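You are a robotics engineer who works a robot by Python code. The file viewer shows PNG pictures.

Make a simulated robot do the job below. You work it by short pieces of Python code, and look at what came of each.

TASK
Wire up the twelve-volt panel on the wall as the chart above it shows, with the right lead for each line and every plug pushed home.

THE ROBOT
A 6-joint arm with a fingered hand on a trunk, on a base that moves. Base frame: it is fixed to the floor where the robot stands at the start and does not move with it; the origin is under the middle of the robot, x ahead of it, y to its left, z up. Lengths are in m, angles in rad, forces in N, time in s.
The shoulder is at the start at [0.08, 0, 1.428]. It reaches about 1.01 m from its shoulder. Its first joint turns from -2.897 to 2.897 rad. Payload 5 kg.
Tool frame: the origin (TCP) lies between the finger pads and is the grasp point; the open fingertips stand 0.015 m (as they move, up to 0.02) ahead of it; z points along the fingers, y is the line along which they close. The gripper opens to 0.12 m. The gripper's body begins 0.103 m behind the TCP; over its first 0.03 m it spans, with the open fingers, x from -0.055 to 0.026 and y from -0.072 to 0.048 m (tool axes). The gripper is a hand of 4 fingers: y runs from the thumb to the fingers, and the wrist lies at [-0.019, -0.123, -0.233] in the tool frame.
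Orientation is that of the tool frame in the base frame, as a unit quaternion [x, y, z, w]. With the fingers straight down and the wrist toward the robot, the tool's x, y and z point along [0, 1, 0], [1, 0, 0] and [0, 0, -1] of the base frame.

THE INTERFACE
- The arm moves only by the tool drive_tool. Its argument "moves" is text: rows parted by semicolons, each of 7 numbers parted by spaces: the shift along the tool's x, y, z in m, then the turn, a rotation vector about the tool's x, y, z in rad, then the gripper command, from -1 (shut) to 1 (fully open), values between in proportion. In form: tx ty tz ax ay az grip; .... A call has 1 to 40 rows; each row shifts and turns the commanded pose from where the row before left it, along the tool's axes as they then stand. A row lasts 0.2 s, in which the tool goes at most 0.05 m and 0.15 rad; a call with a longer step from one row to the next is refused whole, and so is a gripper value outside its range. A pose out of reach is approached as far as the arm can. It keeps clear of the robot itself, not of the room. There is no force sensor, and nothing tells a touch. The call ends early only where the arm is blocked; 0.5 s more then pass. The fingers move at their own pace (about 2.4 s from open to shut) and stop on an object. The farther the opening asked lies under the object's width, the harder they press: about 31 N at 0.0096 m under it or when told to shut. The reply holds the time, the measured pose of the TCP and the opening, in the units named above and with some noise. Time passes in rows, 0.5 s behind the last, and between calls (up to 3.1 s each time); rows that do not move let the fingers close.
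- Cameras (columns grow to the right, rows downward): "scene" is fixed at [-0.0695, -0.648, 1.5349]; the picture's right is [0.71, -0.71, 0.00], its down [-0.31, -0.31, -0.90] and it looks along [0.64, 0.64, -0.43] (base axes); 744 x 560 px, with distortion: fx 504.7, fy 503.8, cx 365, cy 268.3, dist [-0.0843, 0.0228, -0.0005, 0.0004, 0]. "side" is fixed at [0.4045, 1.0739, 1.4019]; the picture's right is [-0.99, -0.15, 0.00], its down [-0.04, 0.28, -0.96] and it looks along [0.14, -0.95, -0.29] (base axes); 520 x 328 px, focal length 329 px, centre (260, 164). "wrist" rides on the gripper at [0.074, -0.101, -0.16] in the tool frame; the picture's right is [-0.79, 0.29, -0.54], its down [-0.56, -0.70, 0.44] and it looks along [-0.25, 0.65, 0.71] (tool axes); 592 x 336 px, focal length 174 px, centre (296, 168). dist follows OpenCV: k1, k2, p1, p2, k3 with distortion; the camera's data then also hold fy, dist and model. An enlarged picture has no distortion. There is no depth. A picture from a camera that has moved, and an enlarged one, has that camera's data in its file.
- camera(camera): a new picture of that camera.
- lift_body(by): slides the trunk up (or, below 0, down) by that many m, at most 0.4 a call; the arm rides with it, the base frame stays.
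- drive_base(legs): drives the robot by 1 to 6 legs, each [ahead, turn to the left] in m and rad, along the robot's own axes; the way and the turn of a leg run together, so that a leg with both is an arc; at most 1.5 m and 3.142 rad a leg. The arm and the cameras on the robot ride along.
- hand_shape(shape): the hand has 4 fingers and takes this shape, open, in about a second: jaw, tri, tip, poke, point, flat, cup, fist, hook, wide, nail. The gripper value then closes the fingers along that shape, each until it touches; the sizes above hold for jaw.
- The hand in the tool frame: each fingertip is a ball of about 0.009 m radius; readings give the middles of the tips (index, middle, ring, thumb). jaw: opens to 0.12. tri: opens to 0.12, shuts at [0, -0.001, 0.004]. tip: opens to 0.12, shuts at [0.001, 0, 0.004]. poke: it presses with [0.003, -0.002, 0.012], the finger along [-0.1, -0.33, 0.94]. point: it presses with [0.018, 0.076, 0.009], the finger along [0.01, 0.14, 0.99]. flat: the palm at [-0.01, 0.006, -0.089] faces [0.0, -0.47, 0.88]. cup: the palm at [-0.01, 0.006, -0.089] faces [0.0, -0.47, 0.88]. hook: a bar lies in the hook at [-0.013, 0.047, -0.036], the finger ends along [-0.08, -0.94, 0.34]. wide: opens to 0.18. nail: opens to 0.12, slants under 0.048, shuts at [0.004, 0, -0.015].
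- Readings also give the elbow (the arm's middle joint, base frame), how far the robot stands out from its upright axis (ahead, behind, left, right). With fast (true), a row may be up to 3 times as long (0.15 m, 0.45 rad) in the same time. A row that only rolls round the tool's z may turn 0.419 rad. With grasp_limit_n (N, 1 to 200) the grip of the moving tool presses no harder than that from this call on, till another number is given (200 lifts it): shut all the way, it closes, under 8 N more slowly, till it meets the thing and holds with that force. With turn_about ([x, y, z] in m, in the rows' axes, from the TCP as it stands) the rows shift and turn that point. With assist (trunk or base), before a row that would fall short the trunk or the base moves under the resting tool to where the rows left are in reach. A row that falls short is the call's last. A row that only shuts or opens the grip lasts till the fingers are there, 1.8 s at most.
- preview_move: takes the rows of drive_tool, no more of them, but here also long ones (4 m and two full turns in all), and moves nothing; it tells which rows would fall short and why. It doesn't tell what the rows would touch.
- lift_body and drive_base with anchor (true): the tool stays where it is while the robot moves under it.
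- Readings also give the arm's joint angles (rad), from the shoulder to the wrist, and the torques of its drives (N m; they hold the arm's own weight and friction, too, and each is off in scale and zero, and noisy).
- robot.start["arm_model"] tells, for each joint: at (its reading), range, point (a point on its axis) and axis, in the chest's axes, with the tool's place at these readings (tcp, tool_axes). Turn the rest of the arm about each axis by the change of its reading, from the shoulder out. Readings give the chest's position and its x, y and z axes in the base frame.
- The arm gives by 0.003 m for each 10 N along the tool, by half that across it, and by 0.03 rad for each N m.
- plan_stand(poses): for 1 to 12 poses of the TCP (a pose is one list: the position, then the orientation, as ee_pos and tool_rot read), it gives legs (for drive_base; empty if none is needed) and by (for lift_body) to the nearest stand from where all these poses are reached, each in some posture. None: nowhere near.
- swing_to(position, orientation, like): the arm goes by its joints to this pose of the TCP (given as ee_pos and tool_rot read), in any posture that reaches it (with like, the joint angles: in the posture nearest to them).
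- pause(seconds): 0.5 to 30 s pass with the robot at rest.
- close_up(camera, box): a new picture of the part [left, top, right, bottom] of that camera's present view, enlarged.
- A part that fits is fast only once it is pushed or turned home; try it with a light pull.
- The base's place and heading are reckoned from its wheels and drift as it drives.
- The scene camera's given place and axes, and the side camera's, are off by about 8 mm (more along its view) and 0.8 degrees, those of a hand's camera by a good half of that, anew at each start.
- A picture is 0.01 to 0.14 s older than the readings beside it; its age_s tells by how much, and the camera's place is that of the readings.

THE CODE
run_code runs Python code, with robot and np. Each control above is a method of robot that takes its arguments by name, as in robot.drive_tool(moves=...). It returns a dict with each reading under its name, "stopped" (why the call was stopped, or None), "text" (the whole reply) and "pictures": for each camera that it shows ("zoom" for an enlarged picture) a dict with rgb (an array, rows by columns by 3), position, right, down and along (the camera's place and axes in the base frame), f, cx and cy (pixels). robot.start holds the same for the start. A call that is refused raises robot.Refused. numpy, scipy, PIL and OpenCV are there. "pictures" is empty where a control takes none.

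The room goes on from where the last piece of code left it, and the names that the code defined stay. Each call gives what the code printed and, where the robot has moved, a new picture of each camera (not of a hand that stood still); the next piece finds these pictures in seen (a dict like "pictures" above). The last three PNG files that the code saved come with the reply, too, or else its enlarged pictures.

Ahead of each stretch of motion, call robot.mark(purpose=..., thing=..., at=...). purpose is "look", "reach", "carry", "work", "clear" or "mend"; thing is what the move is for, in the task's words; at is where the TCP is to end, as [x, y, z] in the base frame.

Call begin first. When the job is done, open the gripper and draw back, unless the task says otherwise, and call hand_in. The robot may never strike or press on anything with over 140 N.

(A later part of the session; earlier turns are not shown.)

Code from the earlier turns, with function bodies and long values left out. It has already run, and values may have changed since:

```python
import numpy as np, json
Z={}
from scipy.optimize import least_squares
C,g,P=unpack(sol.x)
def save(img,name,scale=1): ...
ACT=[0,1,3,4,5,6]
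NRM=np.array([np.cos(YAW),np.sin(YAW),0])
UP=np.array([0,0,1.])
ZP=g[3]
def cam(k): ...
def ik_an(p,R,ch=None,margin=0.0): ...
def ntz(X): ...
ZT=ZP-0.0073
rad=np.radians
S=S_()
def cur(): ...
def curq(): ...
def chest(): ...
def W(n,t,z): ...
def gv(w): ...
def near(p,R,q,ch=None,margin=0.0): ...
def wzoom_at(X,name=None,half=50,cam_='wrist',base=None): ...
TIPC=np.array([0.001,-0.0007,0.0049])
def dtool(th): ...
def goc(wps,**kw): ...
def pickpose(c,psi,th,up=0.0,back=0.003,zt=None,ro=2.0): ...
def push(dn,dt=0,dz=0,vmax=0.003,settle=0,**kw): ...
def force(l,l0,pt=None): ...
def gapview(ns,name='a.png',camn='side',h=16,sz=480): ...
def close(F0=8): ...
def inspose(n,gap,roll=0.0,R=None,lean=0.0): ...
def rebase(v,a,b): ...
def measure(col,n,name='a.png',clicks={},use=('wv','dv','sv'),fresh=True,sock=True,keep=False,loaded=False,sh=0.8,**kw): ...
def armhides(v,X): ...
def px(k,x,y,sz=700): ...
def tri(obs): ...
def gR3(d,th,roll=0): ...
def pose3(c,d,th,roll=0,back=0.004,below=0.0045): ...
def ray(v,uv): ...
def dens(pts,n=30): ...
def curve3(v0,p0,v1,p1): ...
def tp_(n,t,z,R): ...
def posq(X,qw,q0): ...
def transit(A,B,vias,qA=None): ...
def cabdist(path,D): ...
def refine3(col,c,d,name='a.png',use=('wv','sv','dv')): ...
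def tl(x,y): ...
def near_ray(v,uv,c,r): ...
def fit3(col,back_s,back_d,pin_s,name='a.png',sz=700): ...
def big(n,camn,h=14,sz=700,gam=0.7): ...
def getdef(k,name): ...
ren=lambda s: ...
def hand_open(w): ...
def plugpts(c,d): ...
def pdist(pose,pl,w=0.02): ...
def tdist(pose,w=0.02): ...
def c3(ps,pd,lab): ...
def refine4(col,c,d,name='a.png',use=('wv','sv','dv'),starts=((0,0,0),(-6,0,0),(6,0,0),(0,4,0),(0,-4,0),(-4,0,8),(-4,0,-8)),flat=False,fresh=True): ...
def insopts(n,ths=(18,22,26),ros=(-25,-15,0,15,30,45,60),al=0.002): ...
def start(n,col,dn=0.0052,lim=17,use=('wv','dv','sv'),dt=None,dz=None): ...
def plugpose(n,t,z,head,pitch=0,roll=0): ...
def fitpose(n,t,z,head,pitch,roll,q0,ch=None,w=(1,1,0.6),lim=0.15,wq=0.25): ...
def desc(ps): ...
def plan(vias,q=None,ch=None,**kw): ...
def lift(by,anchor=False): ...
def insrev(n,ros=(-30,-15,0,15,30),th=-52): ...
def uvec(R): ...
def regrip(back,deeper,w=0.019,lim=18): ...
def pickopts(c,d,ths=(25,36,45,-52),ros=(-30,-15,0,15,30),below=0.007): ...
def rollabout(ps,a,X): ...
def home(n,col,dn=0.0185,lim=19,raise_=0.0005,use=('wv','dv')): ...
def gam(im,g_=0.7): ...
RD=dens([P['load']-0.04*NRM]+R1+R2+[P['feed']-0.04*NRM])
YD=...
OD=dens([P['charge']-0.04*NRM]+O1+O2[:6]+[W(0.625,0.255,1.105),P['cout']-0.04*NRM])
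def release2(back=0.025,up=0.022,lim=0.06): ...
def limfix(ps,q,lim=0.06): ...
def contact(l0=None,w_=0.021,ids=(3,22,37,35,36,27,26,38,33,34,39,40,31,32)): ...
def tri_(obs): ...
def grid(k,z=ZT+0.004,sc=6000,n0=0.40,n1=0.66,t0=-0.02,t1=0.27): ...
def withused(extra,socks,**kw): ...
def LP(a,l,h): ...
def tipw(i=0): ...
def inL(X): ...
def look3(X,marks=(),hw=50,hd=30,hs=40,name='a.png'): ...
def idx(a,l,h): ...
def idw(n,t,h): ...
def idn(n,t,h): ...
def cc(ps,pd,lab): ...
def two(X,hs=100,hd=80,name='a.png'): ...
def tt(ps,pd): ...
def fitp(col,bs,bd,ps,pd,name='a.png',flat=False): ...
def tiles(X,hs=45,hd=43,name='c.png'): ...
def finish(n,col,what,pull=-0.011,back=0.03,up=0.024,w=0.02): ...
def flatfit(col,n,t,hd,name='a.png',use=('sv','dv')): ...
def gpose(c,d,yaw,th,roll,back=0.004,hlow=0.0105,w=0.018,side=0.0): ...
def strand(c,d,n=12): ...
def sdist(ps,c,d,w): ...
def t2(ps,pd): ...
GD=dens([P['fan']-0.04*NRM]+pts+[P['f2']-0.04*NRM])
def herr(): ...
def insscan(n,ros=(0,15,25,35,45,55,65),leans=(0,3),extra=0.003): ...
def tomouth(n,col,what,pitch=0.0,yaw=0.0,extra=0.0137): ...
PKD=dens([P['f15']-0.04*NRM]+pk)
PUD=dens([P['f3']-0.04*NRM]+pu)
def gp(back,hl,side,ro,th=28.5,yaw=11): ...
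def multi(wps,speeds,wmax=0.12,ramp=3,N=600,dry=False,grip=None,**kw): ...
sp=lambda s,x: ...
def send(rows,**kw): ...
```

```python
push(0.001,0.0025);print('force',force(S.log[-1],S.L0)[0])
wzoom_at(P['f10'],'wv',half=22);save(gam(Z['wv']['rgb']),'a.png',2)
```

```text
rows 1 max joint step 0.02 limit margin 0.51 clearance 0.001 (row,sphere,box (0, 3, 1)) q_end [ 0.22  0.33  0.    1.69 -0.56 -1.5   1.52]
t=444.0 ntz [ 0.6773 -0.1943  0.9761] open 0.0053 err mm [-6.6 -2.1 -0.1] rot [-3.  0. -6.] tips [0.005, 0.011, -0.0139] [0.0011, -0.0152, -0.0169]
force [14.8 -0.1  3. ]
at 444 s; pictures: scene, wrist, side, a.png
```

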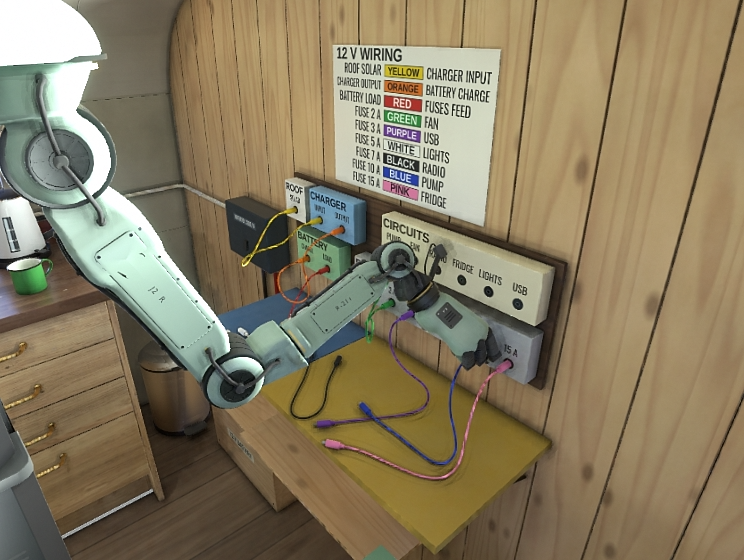

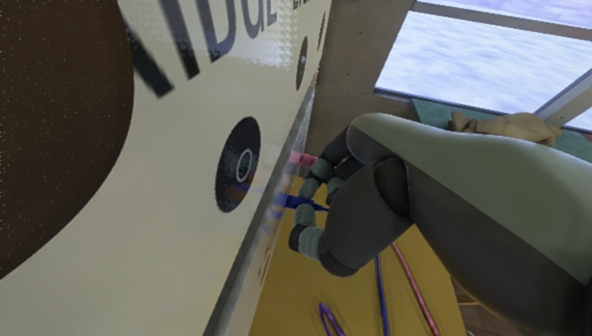

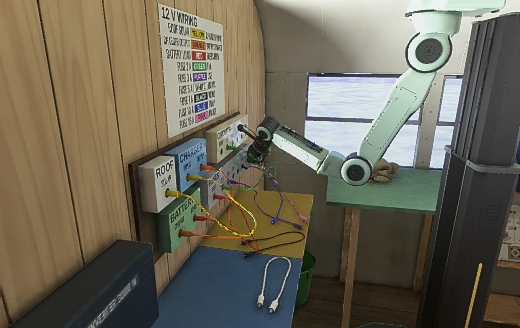

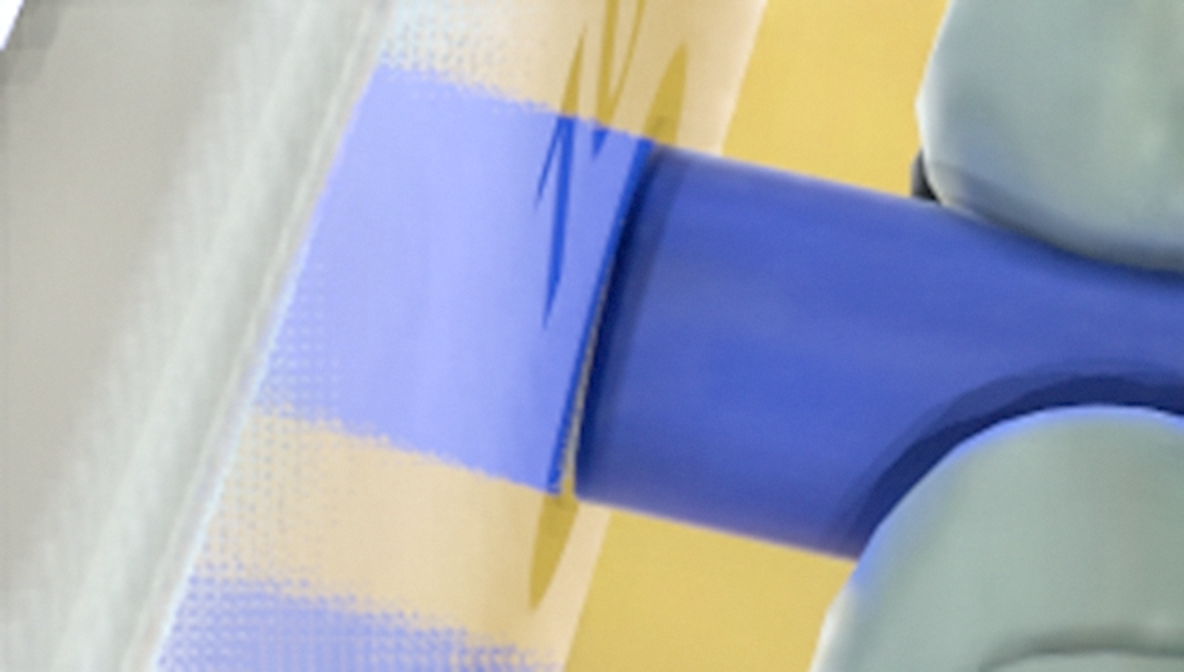

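```python
S.dt=cur()[1].T@NRM;S.ct=cur()[1].T@(P['f10']-0.014*NRM-cur()[0]);print(S.dt,S.ct)
print(finish('f10','blu','blue lead in FUSE 10 A',w=0.018))
```

```text
[ 0.8822 -0.0514  0.468 ] [ 0.0053 -0.0015 -0.0066]
rows 4 max joint step 0.02 limit margin 0.50 clearance 0.004 (row,sphere,box (0, 3, 1)) q_end [ 0.22  0.31  0.    1.72 -0.56 -1.5   1.52]
t=445.2 ntz [ 0.675  -0.1925  0.9748] open 0.0044 err mm [ 2.1 -0.3 -1.4] rot [-4.  1. -4.] tips [0.0047, 0.0103, -0.0141] [0.0032, -0.0148, -0.0176]
pull force [-3.1  1.3  2.1]
rows 4 max joint step 0.05 limit margin 0.42 clearance 0.015 (row,sphere,box (0, 3, 1)) q_end [ 0.24  0.26  0.    1.87 -0.55 -1.58  1.45]
t=448.0 ntz [ 0.6412 -0.1927  0.9996] open 0.0191 err mm [-1.7  0.3 -0.6] rot [-3.  1. -6.] tips [0.0038, 0.0188, -0.0138] [0.0036, -0.0194, -0.0164]
(np.float64(-1.16), array([ 0.999, -0.007,  0.038]), [101, 0])
True
at 448 s; pictures: scene, wrist, side, b.png
```

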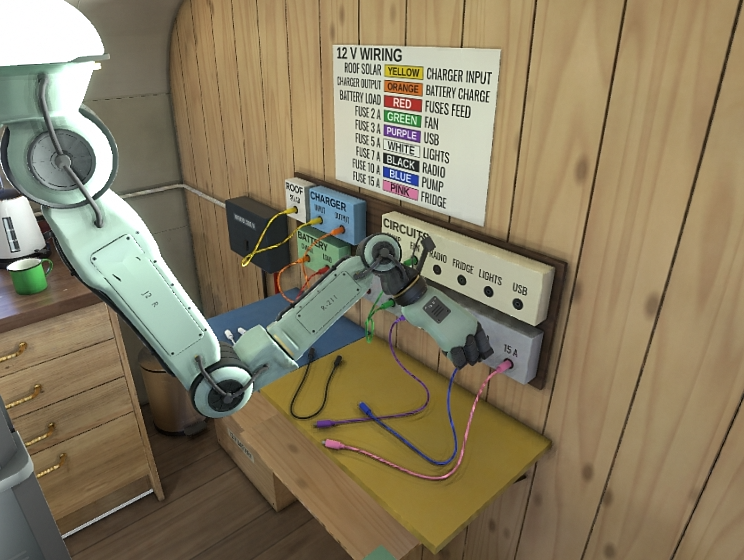

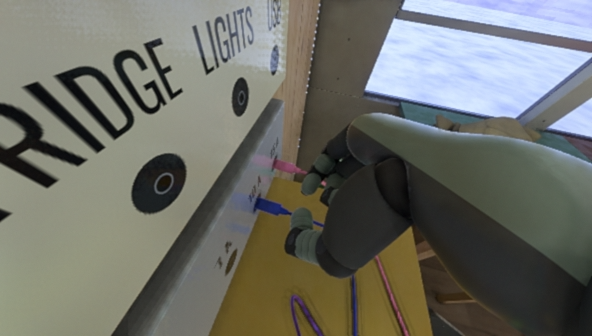

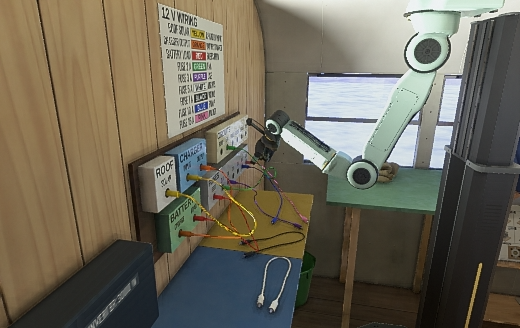

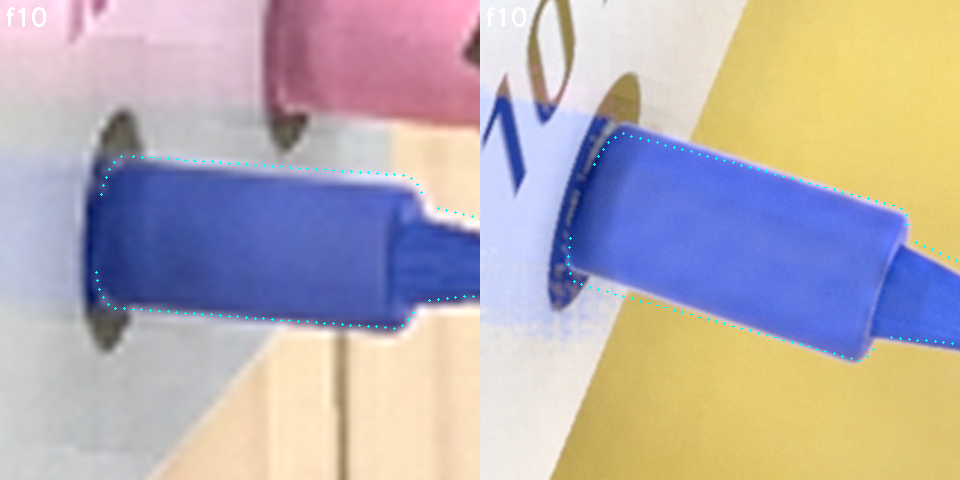

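```python
from scipy.optimize import minimize
def plen(D): return np.linalg.norm(np.diff(D,axis=0),axis=1).sum()
for k,D in dict(RD=RD,OD=OD,YD=YD,GD=GD,PUD=PUD,PKD=PKD).items(): print(k,round(plen(D),3),ntz(D[0]).round(3),ntz(D[-1]).round(3),'min n',ntz(D[np.argmin(D@NRM)]).round(3),'min z',ntz(D[np.argmin(D[:,2])]).round(3))
print([ntz(x).round(3).tolist() for x in GD[::max(1,len(GD)//20)]])
def hoop(a,b,L,lg,N=20,da=None,db=None):
    A=P[a]-0.04*NRM if isinstance(a,str) else a;B=P[b]-0.04*NRM if isinstance(b,str) else b;h=L/N
    da=-NRM if da is None else da;db=NRM if db is None else db
    s=np.linspace(0,1,N+1)[:,None];X0=A+(B-A)*s+np.sin(np.pi*s)*(-0.12*NRM-0.05*UP)
    def res(x):
        X=np.vstack([A,x.reshape(-1,3),B]);T=np.diff(X,axis=0);l=np.linalg.norm(T,axis=1);U=np.vstack([da,T/l[:,None],db])
        k=np.diff(U,axis=0);k[0]*=2**.5;k[-1]*=2**.5
        return np.r_[(k/np.sqrt(h)).ravel(),(l-h)*3000,np.sqrt(2*h*(X[1:-1,2]-0.3)/lg**3),np.minimum(X[1:-1,2]-ZT-0.003,0)*1000]
    r=least_squares(res,X0[1:-1].ravel(),max_nfev=300);return np.vstack([A,r.x.reshape(-1,3),B])
for lg in (0.08,0.1,0.12,0.14):
    X=hoop('load','feed',plen(RD),lg);print(lg,ntz(X[10]).round(3))
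two(W(0.52,-0.08,0.84),hs=110,hd=70)
```

```text
RD 0.427 [0.653 0.308 0.984] [0.653 0.148 0.985] min n [0.514 0.241 0.876] min z [0.524 0.225 0.871]
OD 0.427 [0.653 0.398 0.985] [0.653 0.243 1.114] min n [0.564 0.337 0.947] min z [0.583 0.318 0.934]
YD 0.444 [0.653 0.445 1.114] [0.653 0.333 1.114] min n [0.5  0.36 1.02] min z [0.52 0.4  0.99]
GD 0.412 [ 0.653 -0.001  1.114] [0.653 0.063 0.985] min n [ 0.529 -0.047  1.025] min z [0.611 0.049 0.982]
PUD 0.431 [ 0.653 -0.001  0.985] [ 0.449 -0.026  0.827] min n [ 0.449 -0.026  0.827] min z [ 0.547 -0.081  0.822]
PKD 0.426 [ 0.653 -0.257  0.984] [ 0.411 -0.074  0.828] min n [ 0.411 -0.074  0.828] min z [ 0.475 -0.213  0.821]
[[0.653, -0.001, 1.114], [0.634, -0.004, 1.106], [0.614, -0.006, 1.096], [0.596, -0.008, 1.077], [0.579, -0.009, 1.058], [0.566, -0.008, 1.04], [0.555, -0.01, 1.024], [0.548, -0.016, 1.012], [0.54, -0.025, 1.004], [0.533, -0.037, 1.0], [0.53, -0.044, 1.007], [0.529, -0.047, 1.022], [0.533, -0.041, 1.032], [0.539, -0.034, 1.04], [0.546, -0.023, 1.035], [0.553, -0.011, 1.027], [0.564, 0.005, 1.01], [0.575, 0.022, 0.994], [0.596, 0.037, 0.987], [0.617, 0.051, 0.983], [0.639, 0.058, 0.984]]
0.08 [0.564 0.228 0.846]
0.1 [0.529 0.228 0.873]
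0.12 [0.506 0.228 0.902]
0.14 [0.494 0.228 0.926]
at 448 s; pictures: a.png, b.png
```

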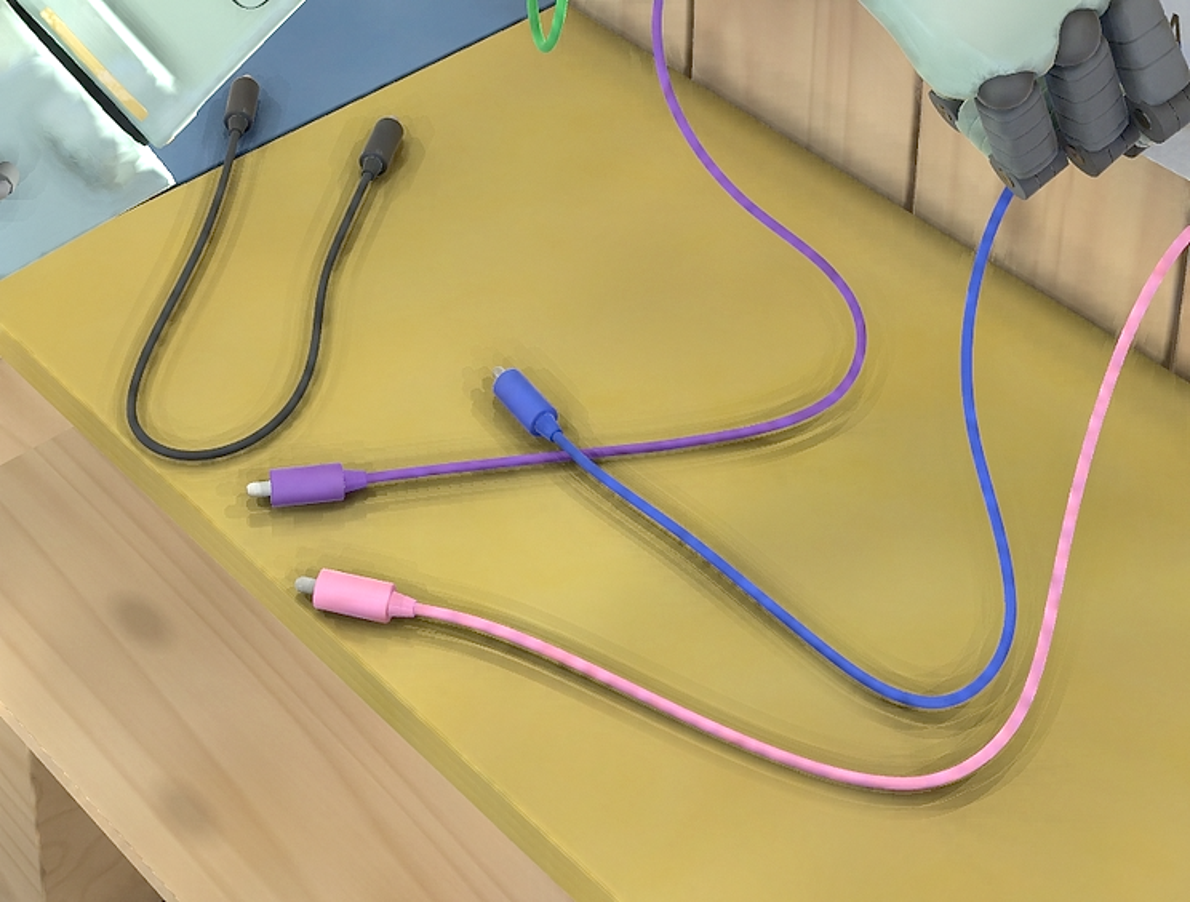

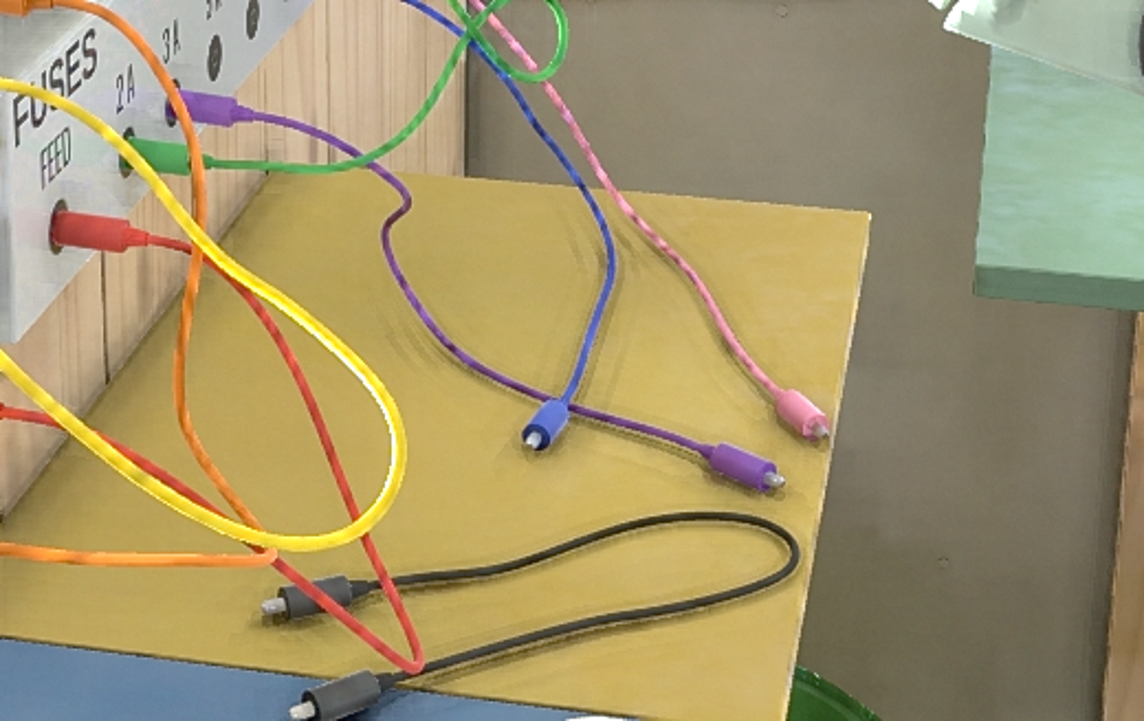

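```python
Hb=hoop('f10','pump',0.427,0.103);Hp=hoop('f3','usb',0.427,0.103)
print('blue',[ntz(x).round(3).tolist() for x in Hb[::2]]);print('pur',[ntz(x).round(3).tolist() for x in Hp[::2]])
Hb=dens(Hb);Hp=dens(Hp)
sv=(S.th,S.dt,S.ct)
S.th=rad(28);S.dt=dtool(S.th);S.ct=TIPC+0.006*S.dt+0.006*np.array([-np.sin(S.th),0,np.cos(S.th)])
for n,ros in dict(f7=(-5,0,5),f5=(10,20,30,40),lights=(-10,0,5),fridge=(-10,0,5),radio=(0,5),usb=(0,10,20),pump=(-30,-20,-10)).items():
    for ro in ros:
        Ts=[inspose(n,g_,roll=rad(ro)) for g_ in (0.018,0.002,-0.012)]
        print(n,ro,'blue',cabdist(Ts,Hb),'pur',cabdist(Ts,Hp),'gre',cabdist(Ts,GD))
    insscan(n,ros=ros,leans=(0,))
S.th,S.dt,S.ct=sv
```

```text
blue [[0.653, -0.193, 0.984], [0.612, -0.183, 0.979], [0.58, -0.156, 0.97], [0.559, -0.12, 0.966], [0.548, -0.079, 0.971], [0.546, -0.04, 0.987], [0.552, -0.005, 1.011], [0.565, 0.022, 1.041], [0.585, 0.043, 1.073], [0.613, 0.057, 1.101], [0.653, 0.063, 1.114]]
pur [[0.653, -0.001, 0.985], [0.612, -0.011, 0.979], [0.58, -0.038, 0.97], [0.559, -0.074, 0.966], [0.548, -0.115, 0.971], [0.546, -0.155, 0.987], [0.552, -0.189, 1.011], [0.565, -0.216, 1.041], [0.585, -0.237, 1.073], [0.614, -0.251, 1.101], [0.653, -0.257, 1.114]]
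f7 -5 blue [0.017, 0.02, 0.024] pur [0.032, 0.04, 0.049] gre [0.025, 0.017, 0.009]
f7 0 blue [0.015, 0.018, 0.022] pur [0.027, 0.036, 0.045] gre [0.035, 0.028, 0.02]
f7 5 blue [0.012, 0.015, 0.018] pur [0.022, 0.031, 0.041] gre [0.046, 0.039, 0.033]
f7 lean 0  | -5: 10(27,0) | 0: 10(27,0) | 5: 6(25,14)
f5 10 blue [0.038, 0.04, 0.038] pur [0.021, 0.021, 0.025] gre [0.014, 0.007, -0.002]
f5 20 blue [0.035, 0.047, 0.055] pur [0.028, 0.029, 0.032] gre [0.025, 0.022, 0.015]
f5 30 blue [0.031, 0.04, 0.045] pur [0.032, 0.037, 0.039] gre [0.033, 0.04, 0.035]
f5 40 blue [0.025, 0.029, 0.035] pur [0.023, 0.034, 0.046] gre [0.043, 0.05, 0.055]
f5 lean 0  | 10: 10(27,0) | 20: 10(27,0) | 30: 10(27,0) | 40: 10(27,0)
lights -10 blue [0.133, 0.132, 0.133] pur [0.031, 0.029, 0.028] gre [0.125, 0.125, 0.124]
lights 0 blue [0.135, 0.134, 0.135] pur [0.023, 0.021, 0.022] gre [0.136, 0.136, 0.135]
lights 5 blue [0.132, 0.132, 0.133] pur [0.018, 0.016, 0.018] gre [0.139, 0.14, 0.141]
lights lean 0  | -10: 10(27,1) | 0: 10(27,1) | 5: 10(27,1)
fridge -10 blue [0.124, 0.124, 0.122] pur [0.081, 0.081, 0.081] gre [0.07, 0.068, 0.066]
fridge 0 blue [0.135, 0.135, 0.135] pur [0.073, 0.073, 0.073] gre [0.074, 0.075, 0.076]
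fridge 5 blue [0.134, 0.133, 0.134] pur [0.069, 0.069, 0.07] gre [0.077, 0.077, 0.078]
fridge lean 0  | -10: 10(27,1) | 0: 10(27,1) | 5: 10(27,1)
radio 0 blue [0.074, 0.075, 0.076] pur [0.134, 0.134, 0.135] gre [0.016, 0.014, 0.019]
radio 5 blue [0.076, 0.077, 0.078] pur [0.13, 0.132, 0.132] gre [0.02, 0.017, 0.021]
radio lean 0  | 0: 4(22,22) | 5: 8(22,22)
usb 0 blue [0.135, 0.134, 0.135] pur [0.013, 0.008, 0.006] gre [0.196, 0.194, 0.19]
usb 10 blue [0.143, 0.142, 0.143] pur [0.013, 0.008, 0.006] gre [0.204, 0.205, 0.206]
usb 20 blue [0.15, 0.149, 0.15] pur [0.013, 0.008, 0.006] gre [0.209, 0.21, 0.211]
usb lean 0  | 0: 10(27,1) | 10: 10(27,1) | 20: 10(27,1)
pump -30 blue [0.013, 0.008, 0.006] pur [0.151, 0.151, 0.15] gre [0.042, 0.042, 0.041]
pump -20 blue [0.013, 0.008, 0.006] pur [0.146, 0.146, 0.147] gre [0.037, 0.037, 0.035]
pump -10 blue [0.012, 0.008, 0.006] pur [0.141, 0.141, 0.142] gre [0.033, 0.031, 0.028]
pump lean 0  | -30: 10(27,1) | -20: 10(27,1) | -10: 10(27,1)
at 448 s; pictures: none, as the robot has not moved
```

```python
vs=[cam('sv'),cam('dv')]
BLs=cc([(500,372),(545,425),(600,475),(700,555),(800,635),(900,695),(960,698),(1005,650),(1008,570),(985,490),(967,380),(975,270),(1005,195)],[(536,441),(555,415),(575,385),(595,330),(612,270),(600,215),(565,160),(525,105),(490,55),(450,22),(410,0)],'blue')
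PUs=cc([(255,490),(360,478),(470,466),(580,457),(700,442),(800,420),(850,380),(860,320),(830,270),(750,210),(690,140),(660,70),(656,5)],[(778,482),(710,451),(640,428),(560,402),(490,375),(440,335),(405,285),(387,235),(407,200),(380,165),(330,138),(250,115)],'pur')
c,d=flatfit('blu',0.52,-0.02,72,name='c.png')
```

```text
blue [[512, -34, 30, np.float64(0.0)], [526, -45, 3, np.float64(0.0)], [519, -85, 8, np.float64(0.1)], [520, -139, 5, np.float64(0.1)], [523, -188, 1, np.float64(0.2)], [526, -233, 5, np.float64(0.3)], [533, -254, 15, np.float64(0.0)], [546, -262, 35, np.float64(0.5)], [557, -252, 57, np.float64(0.1)], [563, -234, 77, np.float64(0.1)], [575, -213, 105, np.float64(0.2)], [593, -199, 135, np.float64(0.4)], [616, -192, 153, np.float64(0.2)]]
pur [[414, -3, 7, np.float64(0.1)], [448, -25, 8, np.float64(0.3)], [486, -46, 6, np.float64(0.5)], [524, -68, 3, np.float64(0.6)], [566, -93, 3, np.float64(0.3)], [597, -118, 12, np.float64(0.1)], [614, -127, 29, np.float64(0.0)], [622, -124, 53, np.float64(0.4)], [614, -113, 74, np.float64(0.0)], [609, -75, 84, np.float64(0.0)], [598, -51, 110, np.float64(0.2)], [602, -29, 130, np.float64(0.3)], [616, -12, 147, np.float64(0.4)]]
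at [ 0.5226 -0.024   0.8265] moved [ 2.6 -4.   0. ] heading 71.9 pitch -0.0 n [6, 9] wrist offs [-0. -0.]
at 448 s; pictures: c.png
```

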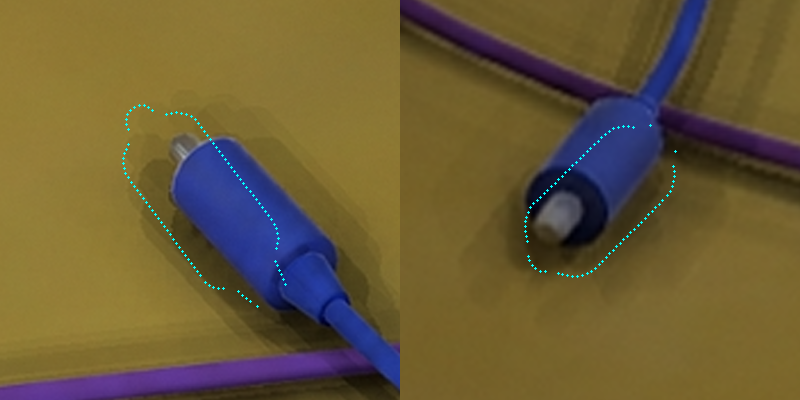

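```python
c,d=flatfit('blu',0.526,-0.035,76,name='c.png')
c,d=refine4('blu',c,d,use=('sv','dv'),starts=((0,0,0),),fresh=False,name='b.png')
PUD=dens(np.array([P['f3']-0.04*NRM]+PUs[::-1][:-1]));BLD=dens(np.array([P['f10']-0.04*NRM]+BLs[::-1][:-2]))
for th in (22,24,26,28):
    pg,Rg=pickpose(c,np.arctan2(d[1],d[0]),rad(th),up=-0.0005,back=0.0045)
    H,r=hand_open(0.02);Hw=pg+H@Rg.T;D=np.linalg.norm(Hw[:,None]-PUD[None],axis=2).min(1)-r
    print(th,[q.round(2) for q in ik_an(pg,Rg,chest(),0.05) if q[5]<0],np.argsort(D)[:3],np.sort(D)[:3].round(4),cabdist([(pg,Rg)],GD),cabdist([(pg,Rg)],BLD))
```

```text
at [ 0.5252 -0.0342  0.8268] moved [-0.8  0.8  0.3] heading 77.0 pitch 0.0 n [101, 64] wrist offs [ 0. -0.]
at [ 0.5249 -0.0345  0.8271] moved [-0.2 -0.3  0.3] heading 77.1 pitch 0.2 n [101, 64] wrist offs [ 0. -0.]
22 [array([ 0.46, -0.13,  0.  ,  1.79,  0.52, -1.07, -0.23])] [22 37 34] [-0.001   0.0017  0.0081] [0.064] [0.004]
24 [array([ 0.48, -0.13,  0.  ,  1.77,  0.57, -1.08, -0.25])] [22 37 34] [-0.0013  0.0015  0.0073] [0.067] [0.003]
26 [array([ 0.5 , -0.13,  0.  ,  1.76,  0.61, -1.09, -0.26])] [22 37 34] [-0.0016  0.0013  0.0064] [0.069] [0.001]
28 [array([ 0.52, -0.12,  0.  ,  1.74,  0.65, -1.09, -0.28])] [22 37 34] [-0.0018  0.0011  0.0055] [0.072] [0.0]
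at 448 s; pictures: c.png, b.png
```

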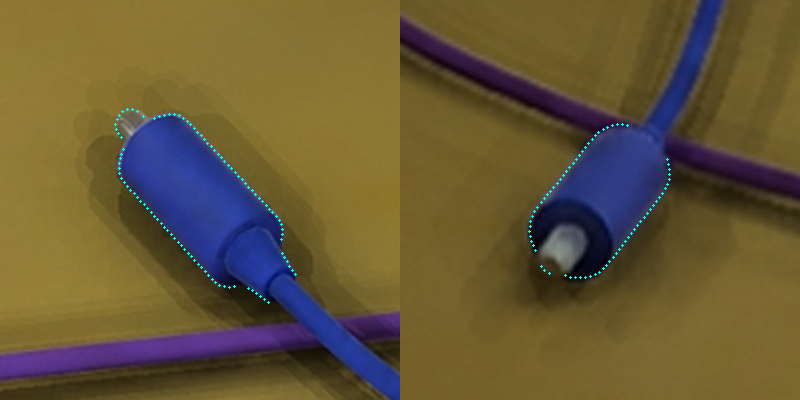

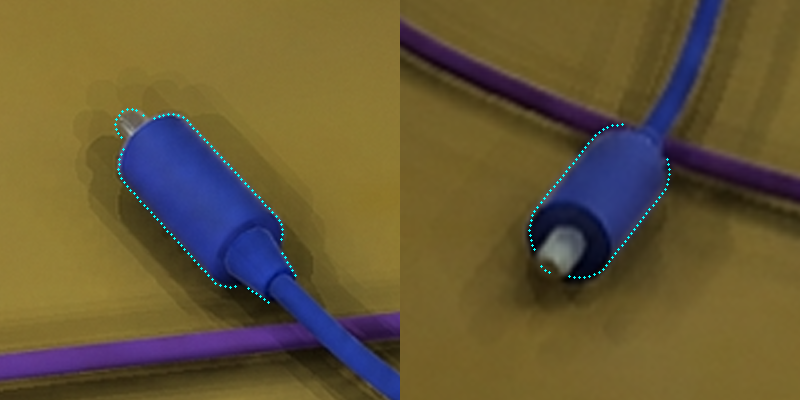

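```python
c,d=flatfit('blu',0.5252,-0.0342,77,name='c.png')
for yaw in (0,-6,-12):
  for roll in (-2,2,5,8):
    s=''
    for back in (0.002,0.004):
        pg,Rg=gpose(c,d,yaw,26,roll,back=back,hlow=0.009,w=0.02)
        H,r=hand_open(0.02);Hw=pg+H@Rg.T;D=np.linalg.norm(Hw[:,None]-PUD[None],axis=2).min(1)-r
        s+=f'| {np.argsort(D)[:3]} {(np.sort(D)[:3]*1000).round(1)} tips {((Hw[[35,36],2]-ZT)*1000).round(1)}'
    print(yaw,roll,s)
```

```text
at [ 0.5252 -0.0342  0.8268] moved [-0.  -0.   0.3] heading 77.1 pitch 0.1 n [101, 63] wrist offs [ 0. -0.]
0 -2 | [22 37 31] [-0.5  3.6  6.8] tips [9.3 9. ]| [22 37 34] [-1.2  2.   6.7] tips [9.3 9. ]
0 2 | [22 37 31] [3.6 5.6 5.9] tips [ 9.  11.4]| [22 37 31] [3.1 4.3 7. ] tips [ 9.  11.4]
0 5 | [30 31 22] [5.4 5.4 7. ] tips [ 9.  13.5]| [37 30 31] [6.4 6.5 6.5] tips [ 9.  13.5]
0 8 | [30 31 37] [4.9 4.9 9.8] tips [ 9.  15.5]| [30 31 37] [6.  6.  8.7] tips [ 9.  15.5]
-6 -2 | [22 37 34] [2.2 6.5 6.7] tips [9.3 9. ]| [22 37 34] [0.9 4.8 6.3] tips [9.3 9. ]
-6 2 | [22 34 37] [5.7 7.7 8.2] tips [ 9.  11.4]| [22 37 34] [4.7 6.7 7.2] tips [ 9.  11.4]
-6 5 | [30 31 34] [8.4 8.4 8.5] tips [ 9.  13.5]| [22 39 34] [7.9 8.  8.1] tips [ 9.  13.5]
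-6 8 | [30 31 33] [7.9 7.9 8.7] tips [ 9.  15.5]| [33 39 34] [7.6 8.  8.9] tips [ 9.  15.5]
-12 -2 | [22 34 39] [5.9 6.3 7.8] tips [9.3 9. ]| [22 34 39] [4.3 6.  7.3] tips [9.3 9. ]
-12 2 | [34 39 33] [7.3 7.7 7.8] tips [ 9.  11.4]| [34 33 39] [6.9 7.  7.1] tips [ 9.  11.4]
-12 5 | [33 39 34] [7.  7.7 8.1] tips [ 9.  13.5]| [33 39 34] [6.3 7.1 7.8] tips [ 9.  13.5]
-12 8 | [33 39 34] [6.3 7.7 8.9] tips [ 9.  15.5]| [33 39 34] [5.5 7.1 8.6] tips [ 9.  15.5]
at 448 s; pictures: c.png
```

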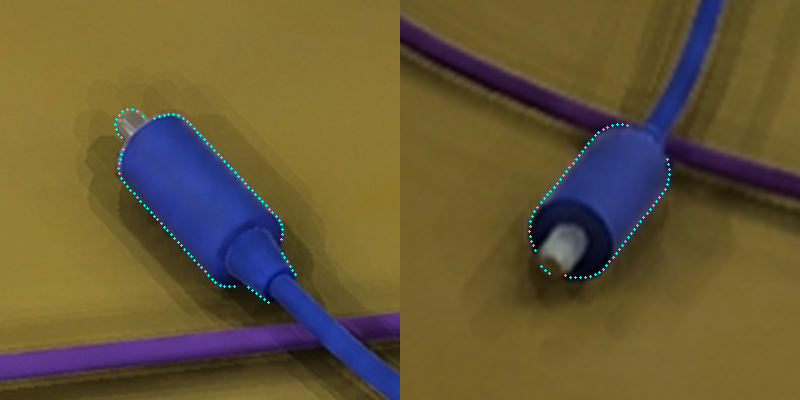

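```python
S.th=rad(26);S.dt=dtool(S.th);S.ct=TIPC+0.004*S.dt+0.005*np.array([-np.sin(S.th),0,np.cos(S.th)])
pg,Rg=gpose(c,d,-7,26,0.5,back=0.004,hlow=0.009,w=0.02);A=(pg+0.022*UP,Rg)
v=plan([(0.585,-0.185,1.005,12,2,0),(0.53,-0.145,0.95,40,0,0),(0.517,-0.07,0.88,63,0,0)])
path=multi(v+[A],lambda s,x:0.03,dry=True)
print(len(path),'\nblu',cabdist(path,BLD),'\npur',cabdist(path,PUD),'\ngre',cabdist(path,GD),'\npin',cabdist(path,PKD))
```

```text
[ 0.585 -0.185  1.005] head 12 pitch 2 roll -0 [ 0.36  0.06  2.11 -0.32 -1.43  1.09]
[ 0.53  -0.145  0.95 ] head 40 pitch -0 roll 0 [ 0.54 -0.12  2.14  0.13 -1.27  0.5 ]
[ 0.517 -0.07   0.88 ] head 63 pitch -0 roll 0 [ 0.52 -0.17  1.98  0.42 -1.17  0.07]
rows 14 max joint step 0.15 limit margin 0.40 clearance 0.027 (row,sphere,box (13, 27, 6)) q_end [ 0.45 -0.15  0.    1.86  0.48 -1.11 -0.03]
14 
blu [0.04, 0.043, 0.044, 0.046, 0.044, 0.04, 0.041, 0.035, 0.043, 0.065, 0.062, 0.042, 0.03, 0.024] 
pur [0.126, 0.124, 0.124, 0.124, 0.123, 0.122, 0.113, 0.098, 0.08, 0.066, 0.05, 0.041, 0.03, 0.024] 
gre [0.097, 0.099, 0.091, 0.087, 0.085, 0.082, 0.082, 0.083, 0.085, 0.08, 0.065, 0.054, 0.05, 0.05] 
pin [0.045, 0.048, 0.054, 0.062, 0.066, 0.065, 0.066, 0.072, 0.087, 0.093, 0.083, 0.074, 0.075, 0.076]
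at 448 s; pictures: none, as the robot has not moved
```

```python
robot.mark(purpose='reach',thing='blue lead: second plug',at=pg.round(3).tolist())
path=multi(v+[A],lambda s,x:0.03,grip=gv(0.02))
c1,d1=refine4('blu',c,d,use=('wv','dv'),flat=True,starts=((0,0,0),(2,0,0),(-2,0,0),(0,1.5,0),(0,-1.5,0)))
print(ntz((tipw(0)+tipw(3))/2))
```

```text
rows 14 max joint step 0.15 limit margin 0.40 clearance 0.027 (row,sphere,box (13, 27, 6)) q_end [ 0.45 -0.15  0.    1.86  0.48 -1.11 -0.03]
t=451.1 ntz [ 0.5258 -0.0352  0.8344] open 0.0199 err mm [ 0.2 -0.3 -1.2] rot [-4.  5. -6.] tips [0.0041, 0.0202, -0.0143] [0.0033, -0.0199, -0.0164]
at [ 0.5252 -0.0347  0.8265] moved [-0.  -0.5 -0.2] heading 77.3 pitch 0.3 n [47, 37] wrist offs [-0.6 -0.2]
[ 0.5252 -0.0384  0.8498]
at 451 s; pictures: scene, wrist, side, a.png
```

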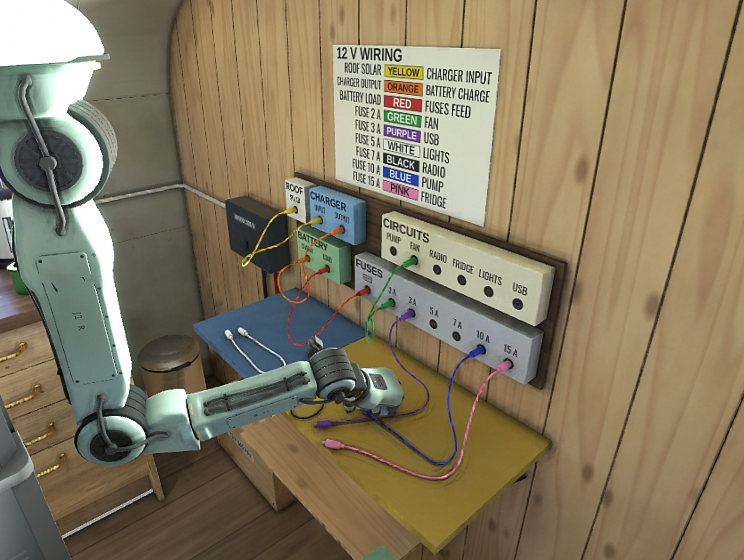

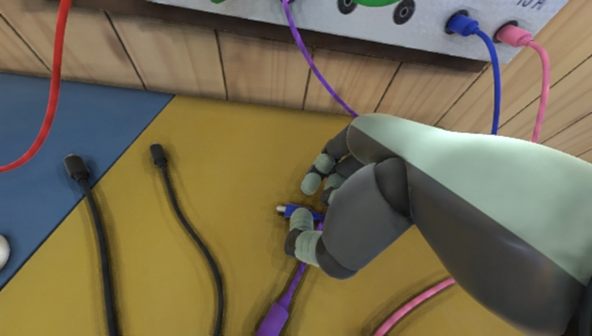

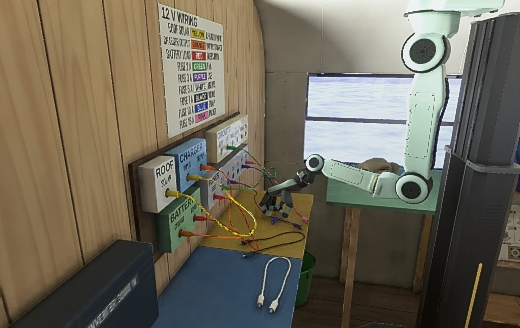

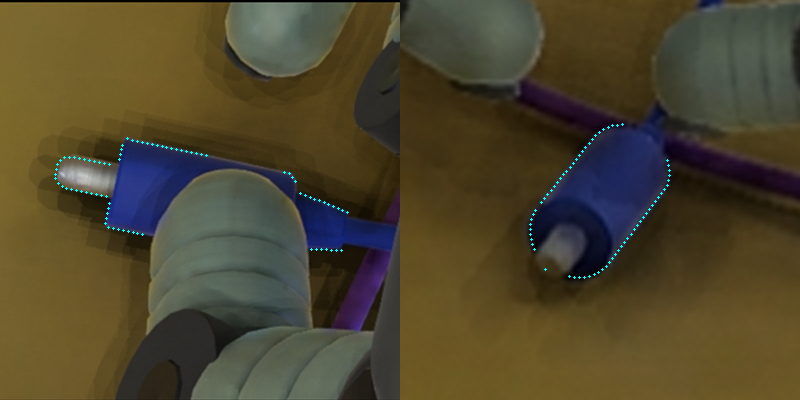

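```python
def sink(pg,Rg,F0=11,back=0.004,maxF=12):
    S.L0=S.log[-1];S.pg=(pg,Rg)
    goc([(pg+0.008*UP,Rg),(pg,Rg)],vmax=0.010,ramp=2,settle=0,force=True)
    F=force(S.log[-1],S.L0)[0];hs=[(tipw(i)[2]-ZP)*1000 for i in (0,3)];print('force',F,'tips over axis',np.round(hs,1))
    S.dt=dtool(S.th);S.ct=TIPC+back*S.dt+Rg.T@np.array([0,0,-0.0055])
    if np.linalg.norm(F)<maxF and max(hs)<6.5: close(F0);return True
    contact();return False
pg,Rg=gpose(c1,d1,-7,26,0.5,back=0.004,hlow=0.0095,w=0.02)
if sink(pg,Rg): f=measure('blu',None,use=('wv','dv'),loaded=True)
```

```text
rows 4 max joint step 0.02 limit margin 0.72 clearance 0.005 (row,sphere,box (3, 27, 6)) q_end [ 0.46 -0.15  0.    1.79  0.5  -1.05 -0.07]
t=452.3 ntz [ 0.5264 -0.036   0.8145] open 0.0204 err mm [ 0.8 -0.7  0.4] rot [ -4.   3. -11.] tips [0.0041, 0.0202, -0.0143] [0.0026, -0.0204, -0.0176]
force [ 0.2  1.5 -3.8] tips over axis [2.5 5.2]
t=453.0 ntz [ 0.5262 -0.0362  0.8144] open 0.0105 tips [0.0047, 0.0128, -0.0135] [0.0031, -0.0157, -0.0176]
force [-0.2  0.8 -3.5] tips over plug axis mm [2.0, 5.2]
others []
dir [ 0.144  0.99  -0.003] hand err [ 1.2 -0.4  1.1] n [67, 48] sd tip [0.23 0.79 0.49] tip-sock mm None
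plug centre from tips mm: along 6.0 side -1.1 below 4.7 tips apart 28.8 tilt 25.9
at 453 s; pictures: scene, wrist, side, a.png
```

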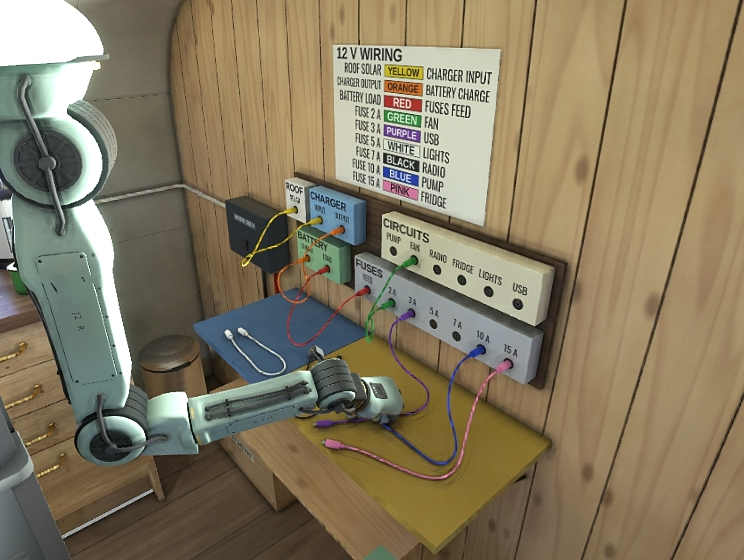

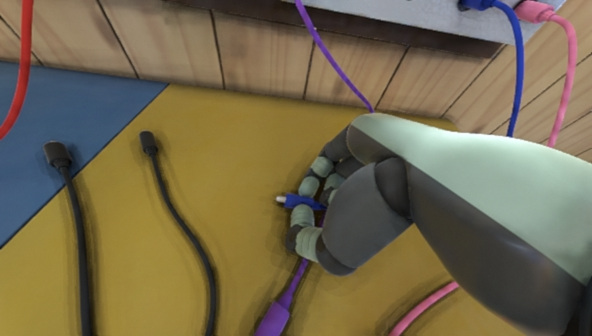

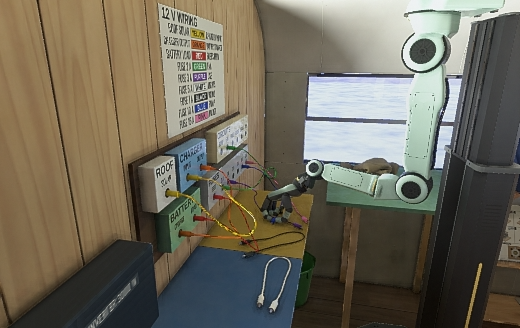

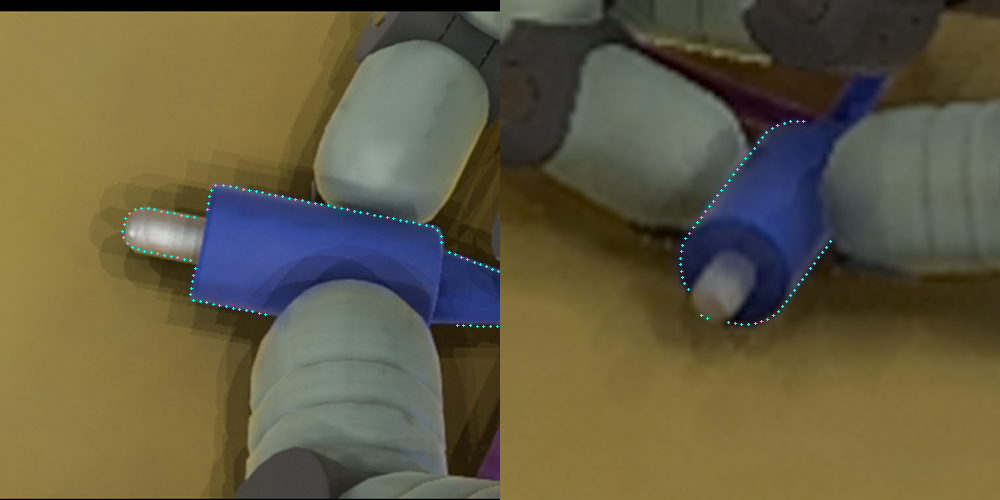

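```python
insscan('pump',ros=(-30,-20,-15,-10,-5,0))
for ro in (-25,-18,-10):
    B=inspose('pump',0.018,roll=rad(ro));print(ro,[q.round(2) for q in ik_an(*B,chest(),0.05) if q[5]<0],[cabdist([B,(B[0]+0.03*NRM,B[1])],D) for D in (GD,OD,YD,RD)])
B=inspose('pump',0.018,roll=rad(-14))
v=plan([(0.518,-0.018,0.865,70,0,0),(0.495,0.04,0.94,52,0,-3),(0.50,0.07,1.04,28,0,-8),(0.57,0.068,1.105,6,0,-12)])
path=multi(v+[B],lambda s,x:0.022,dry=True)
print(len(path),'\npur',cabdist(path,PUD),'\ngre',cabdist(path,GD),'\nred',cabdist(path,RD),'\nora',cabdist(path,OD),'\nyel',cabdist(path,YD))
q=curq()
for p_ in path[::2]:
    q=near(*p_,q);print(q[ACT].round(2),desc(p_),round(float(np.linalg.norm(p_[0]+p_[1]@(S.ct-0.026*S.dt)-P['f10']+0.04*NRM)),3))
```

```text
pump lean 0  | -30: 6(22,1) | -20: 6(22,1) | -15: - | -10: - | -5: - | 0: -
pump lean 3  | -30: 8(22,1) | -20: 8(22,1) | -15: 8(22,1) | -10: 8(22,1) | -5: - | 0: -
-25 [array([-0.44,  0.48,  0.  ,  1.61, -1.33, -1.95,  1.65])] [[0.039, 0.04], [0.085, 0.071], [0.1, 0.091], [0.12, 0.121]]
-18 [] [[0.036, 0.035], [0.103, 0.089], [0.127, 0.118], [0.125, 0.126]]
-10 [] [[0.033, 0.03], [0.114, 0.108], [0.158, 0.149], [0.131, 0.132]]
[ 0.518 -0.018  0.865] head 78 pitch 0 roll -0 [ 0.42 -0.18  1.93  0.45 -1.12  0.02]
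[0.495 0.04  0.94 ] head 61 pitch -0 roll -2 [ 0.05 -0.32  2.26 -0.07 -1.13  0.75]
[0.5  0.07 1.04] head 37 pitch -1 roll -7 [-0.4  -0.14  2.39 -0.71 -1.65  1.31]
[0.57  0.068 1.105] head 16 pitch 0 roll -16 [-0.48  0.19  2.14 -1.1  -1.86  1.41]
rows 22 max joint step 0.18 limit margin 0.00 clearance 0.012 (row,sphere,box (0, 27, 6)) q_end [-0.4   0.5   0.    1.71 -1.16 -2.01  1.65]
22 
pur [0.011, 0.024, 0.037, 0.038, 0.045, 0.055, 0.065, 0.075, 0.088, 0.101, 0.116, 0.131, 0.143, 0.15, 0.155, 0.158, 0.159, 0.154, 0.149, 0.145, 0.143, 0.142] 
gre [0.061, 0.05, 0.033, 0.018, 0.007, 0.008, 0.02, 0.024, 0.024, 0.03, 0.038, 0.049, 0.063, 0.071, 0.07, 0.067, 0.062, 0.054, 0.047, 0.041, 0.036, 0.034] 
red [0.227, 0.22, 0.207, 0.194, 0.181, 0.17, 0.16, 0.154, 0.152, 0.152, 0.153, 0.156, 0.162, 0.162, 0.159, 0.154, 0.149, 0.142, 0.136, 0.13, 0.128, 0.128] 
ora [0.333, 0.328, 0.321, 0.307, 0.294, 0.282, 0.271, 0.26, 0.248, 0.239, 0.232, 0.22, 0.21, 0.198, 0.184, 0.171, 0.158, 0.146, 0.132, 0.12, 0.113, 0.11] 
yel [0.362, 0.357, 0.349, 0.332, 0.315, 0.299, 0.284, 0.27, 0.255, 0.244, 0.234, 0.228, 0.222, 0.215, 0.208, 0.202, 0.193, 0.184, 0.168, 0.155, 0.147, 0.143]
[ 0.45 -0.15  1.82  0.49 -1.07 -0.06] [ 0.523 -0.03   0.832] head 78 pitch 0 roll 0 0.244
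[ 0.42 -0.18  1.93  0.45 -1.12  0.02] [ 0.518 -0.018  0.865] head 78 pitch 0 roll -0 0.236
[ 0.29 -0.26  2.09  0.26 -1.09  0.31] [0.506 0.007 0.897] head 71 pitch -0 roll -1 0.249
[ 0.11 -0.31  2.22  0.01 -1.1   0.65] [0.496 0.034 0.929] head 63 pitch -0 roll -2 0.269
[-0.1  -0.3   2.32 -0.29 -1.24  0.99] [0.496 0.052 0.967] head 54 pitch -1 roll -4 0.281
[-0.28 -0.23  2.38 -0.53 -1.46  1.21] [0.497 0.065 1.007] head 45 pitch -1 roll -6 0.295
[-0.43 -0.11  2.39 -0.77 -1.69  1.33] [0.502 0.07  1.049] head 34 pitch -1 roll -8 0.308
[-0.47  0.03  2.31 -0.94 -1.81  1.35] [0.529 0.069 1.082] head 26 pitch -1 roll -12 0.306
[-0.48  0.17  2.17 -1.08 -1.85  1.4 ] [0.565 0.068 1.104] head 17 pitch 0 roll -15 0.3
[-0.44  0.34  1.95 -1.15 -1.94  1.51] [0.608 0.066 1.112] head 6 pitch 0 roll -15 0.293
[-0.41  0.47  1.75 -1.16 -2.    1.62] [0.644 0.063 1.114] head -2 pitch 0 roll -14 0.289
at 453 s; pictures: none, as the robot has not moved
```

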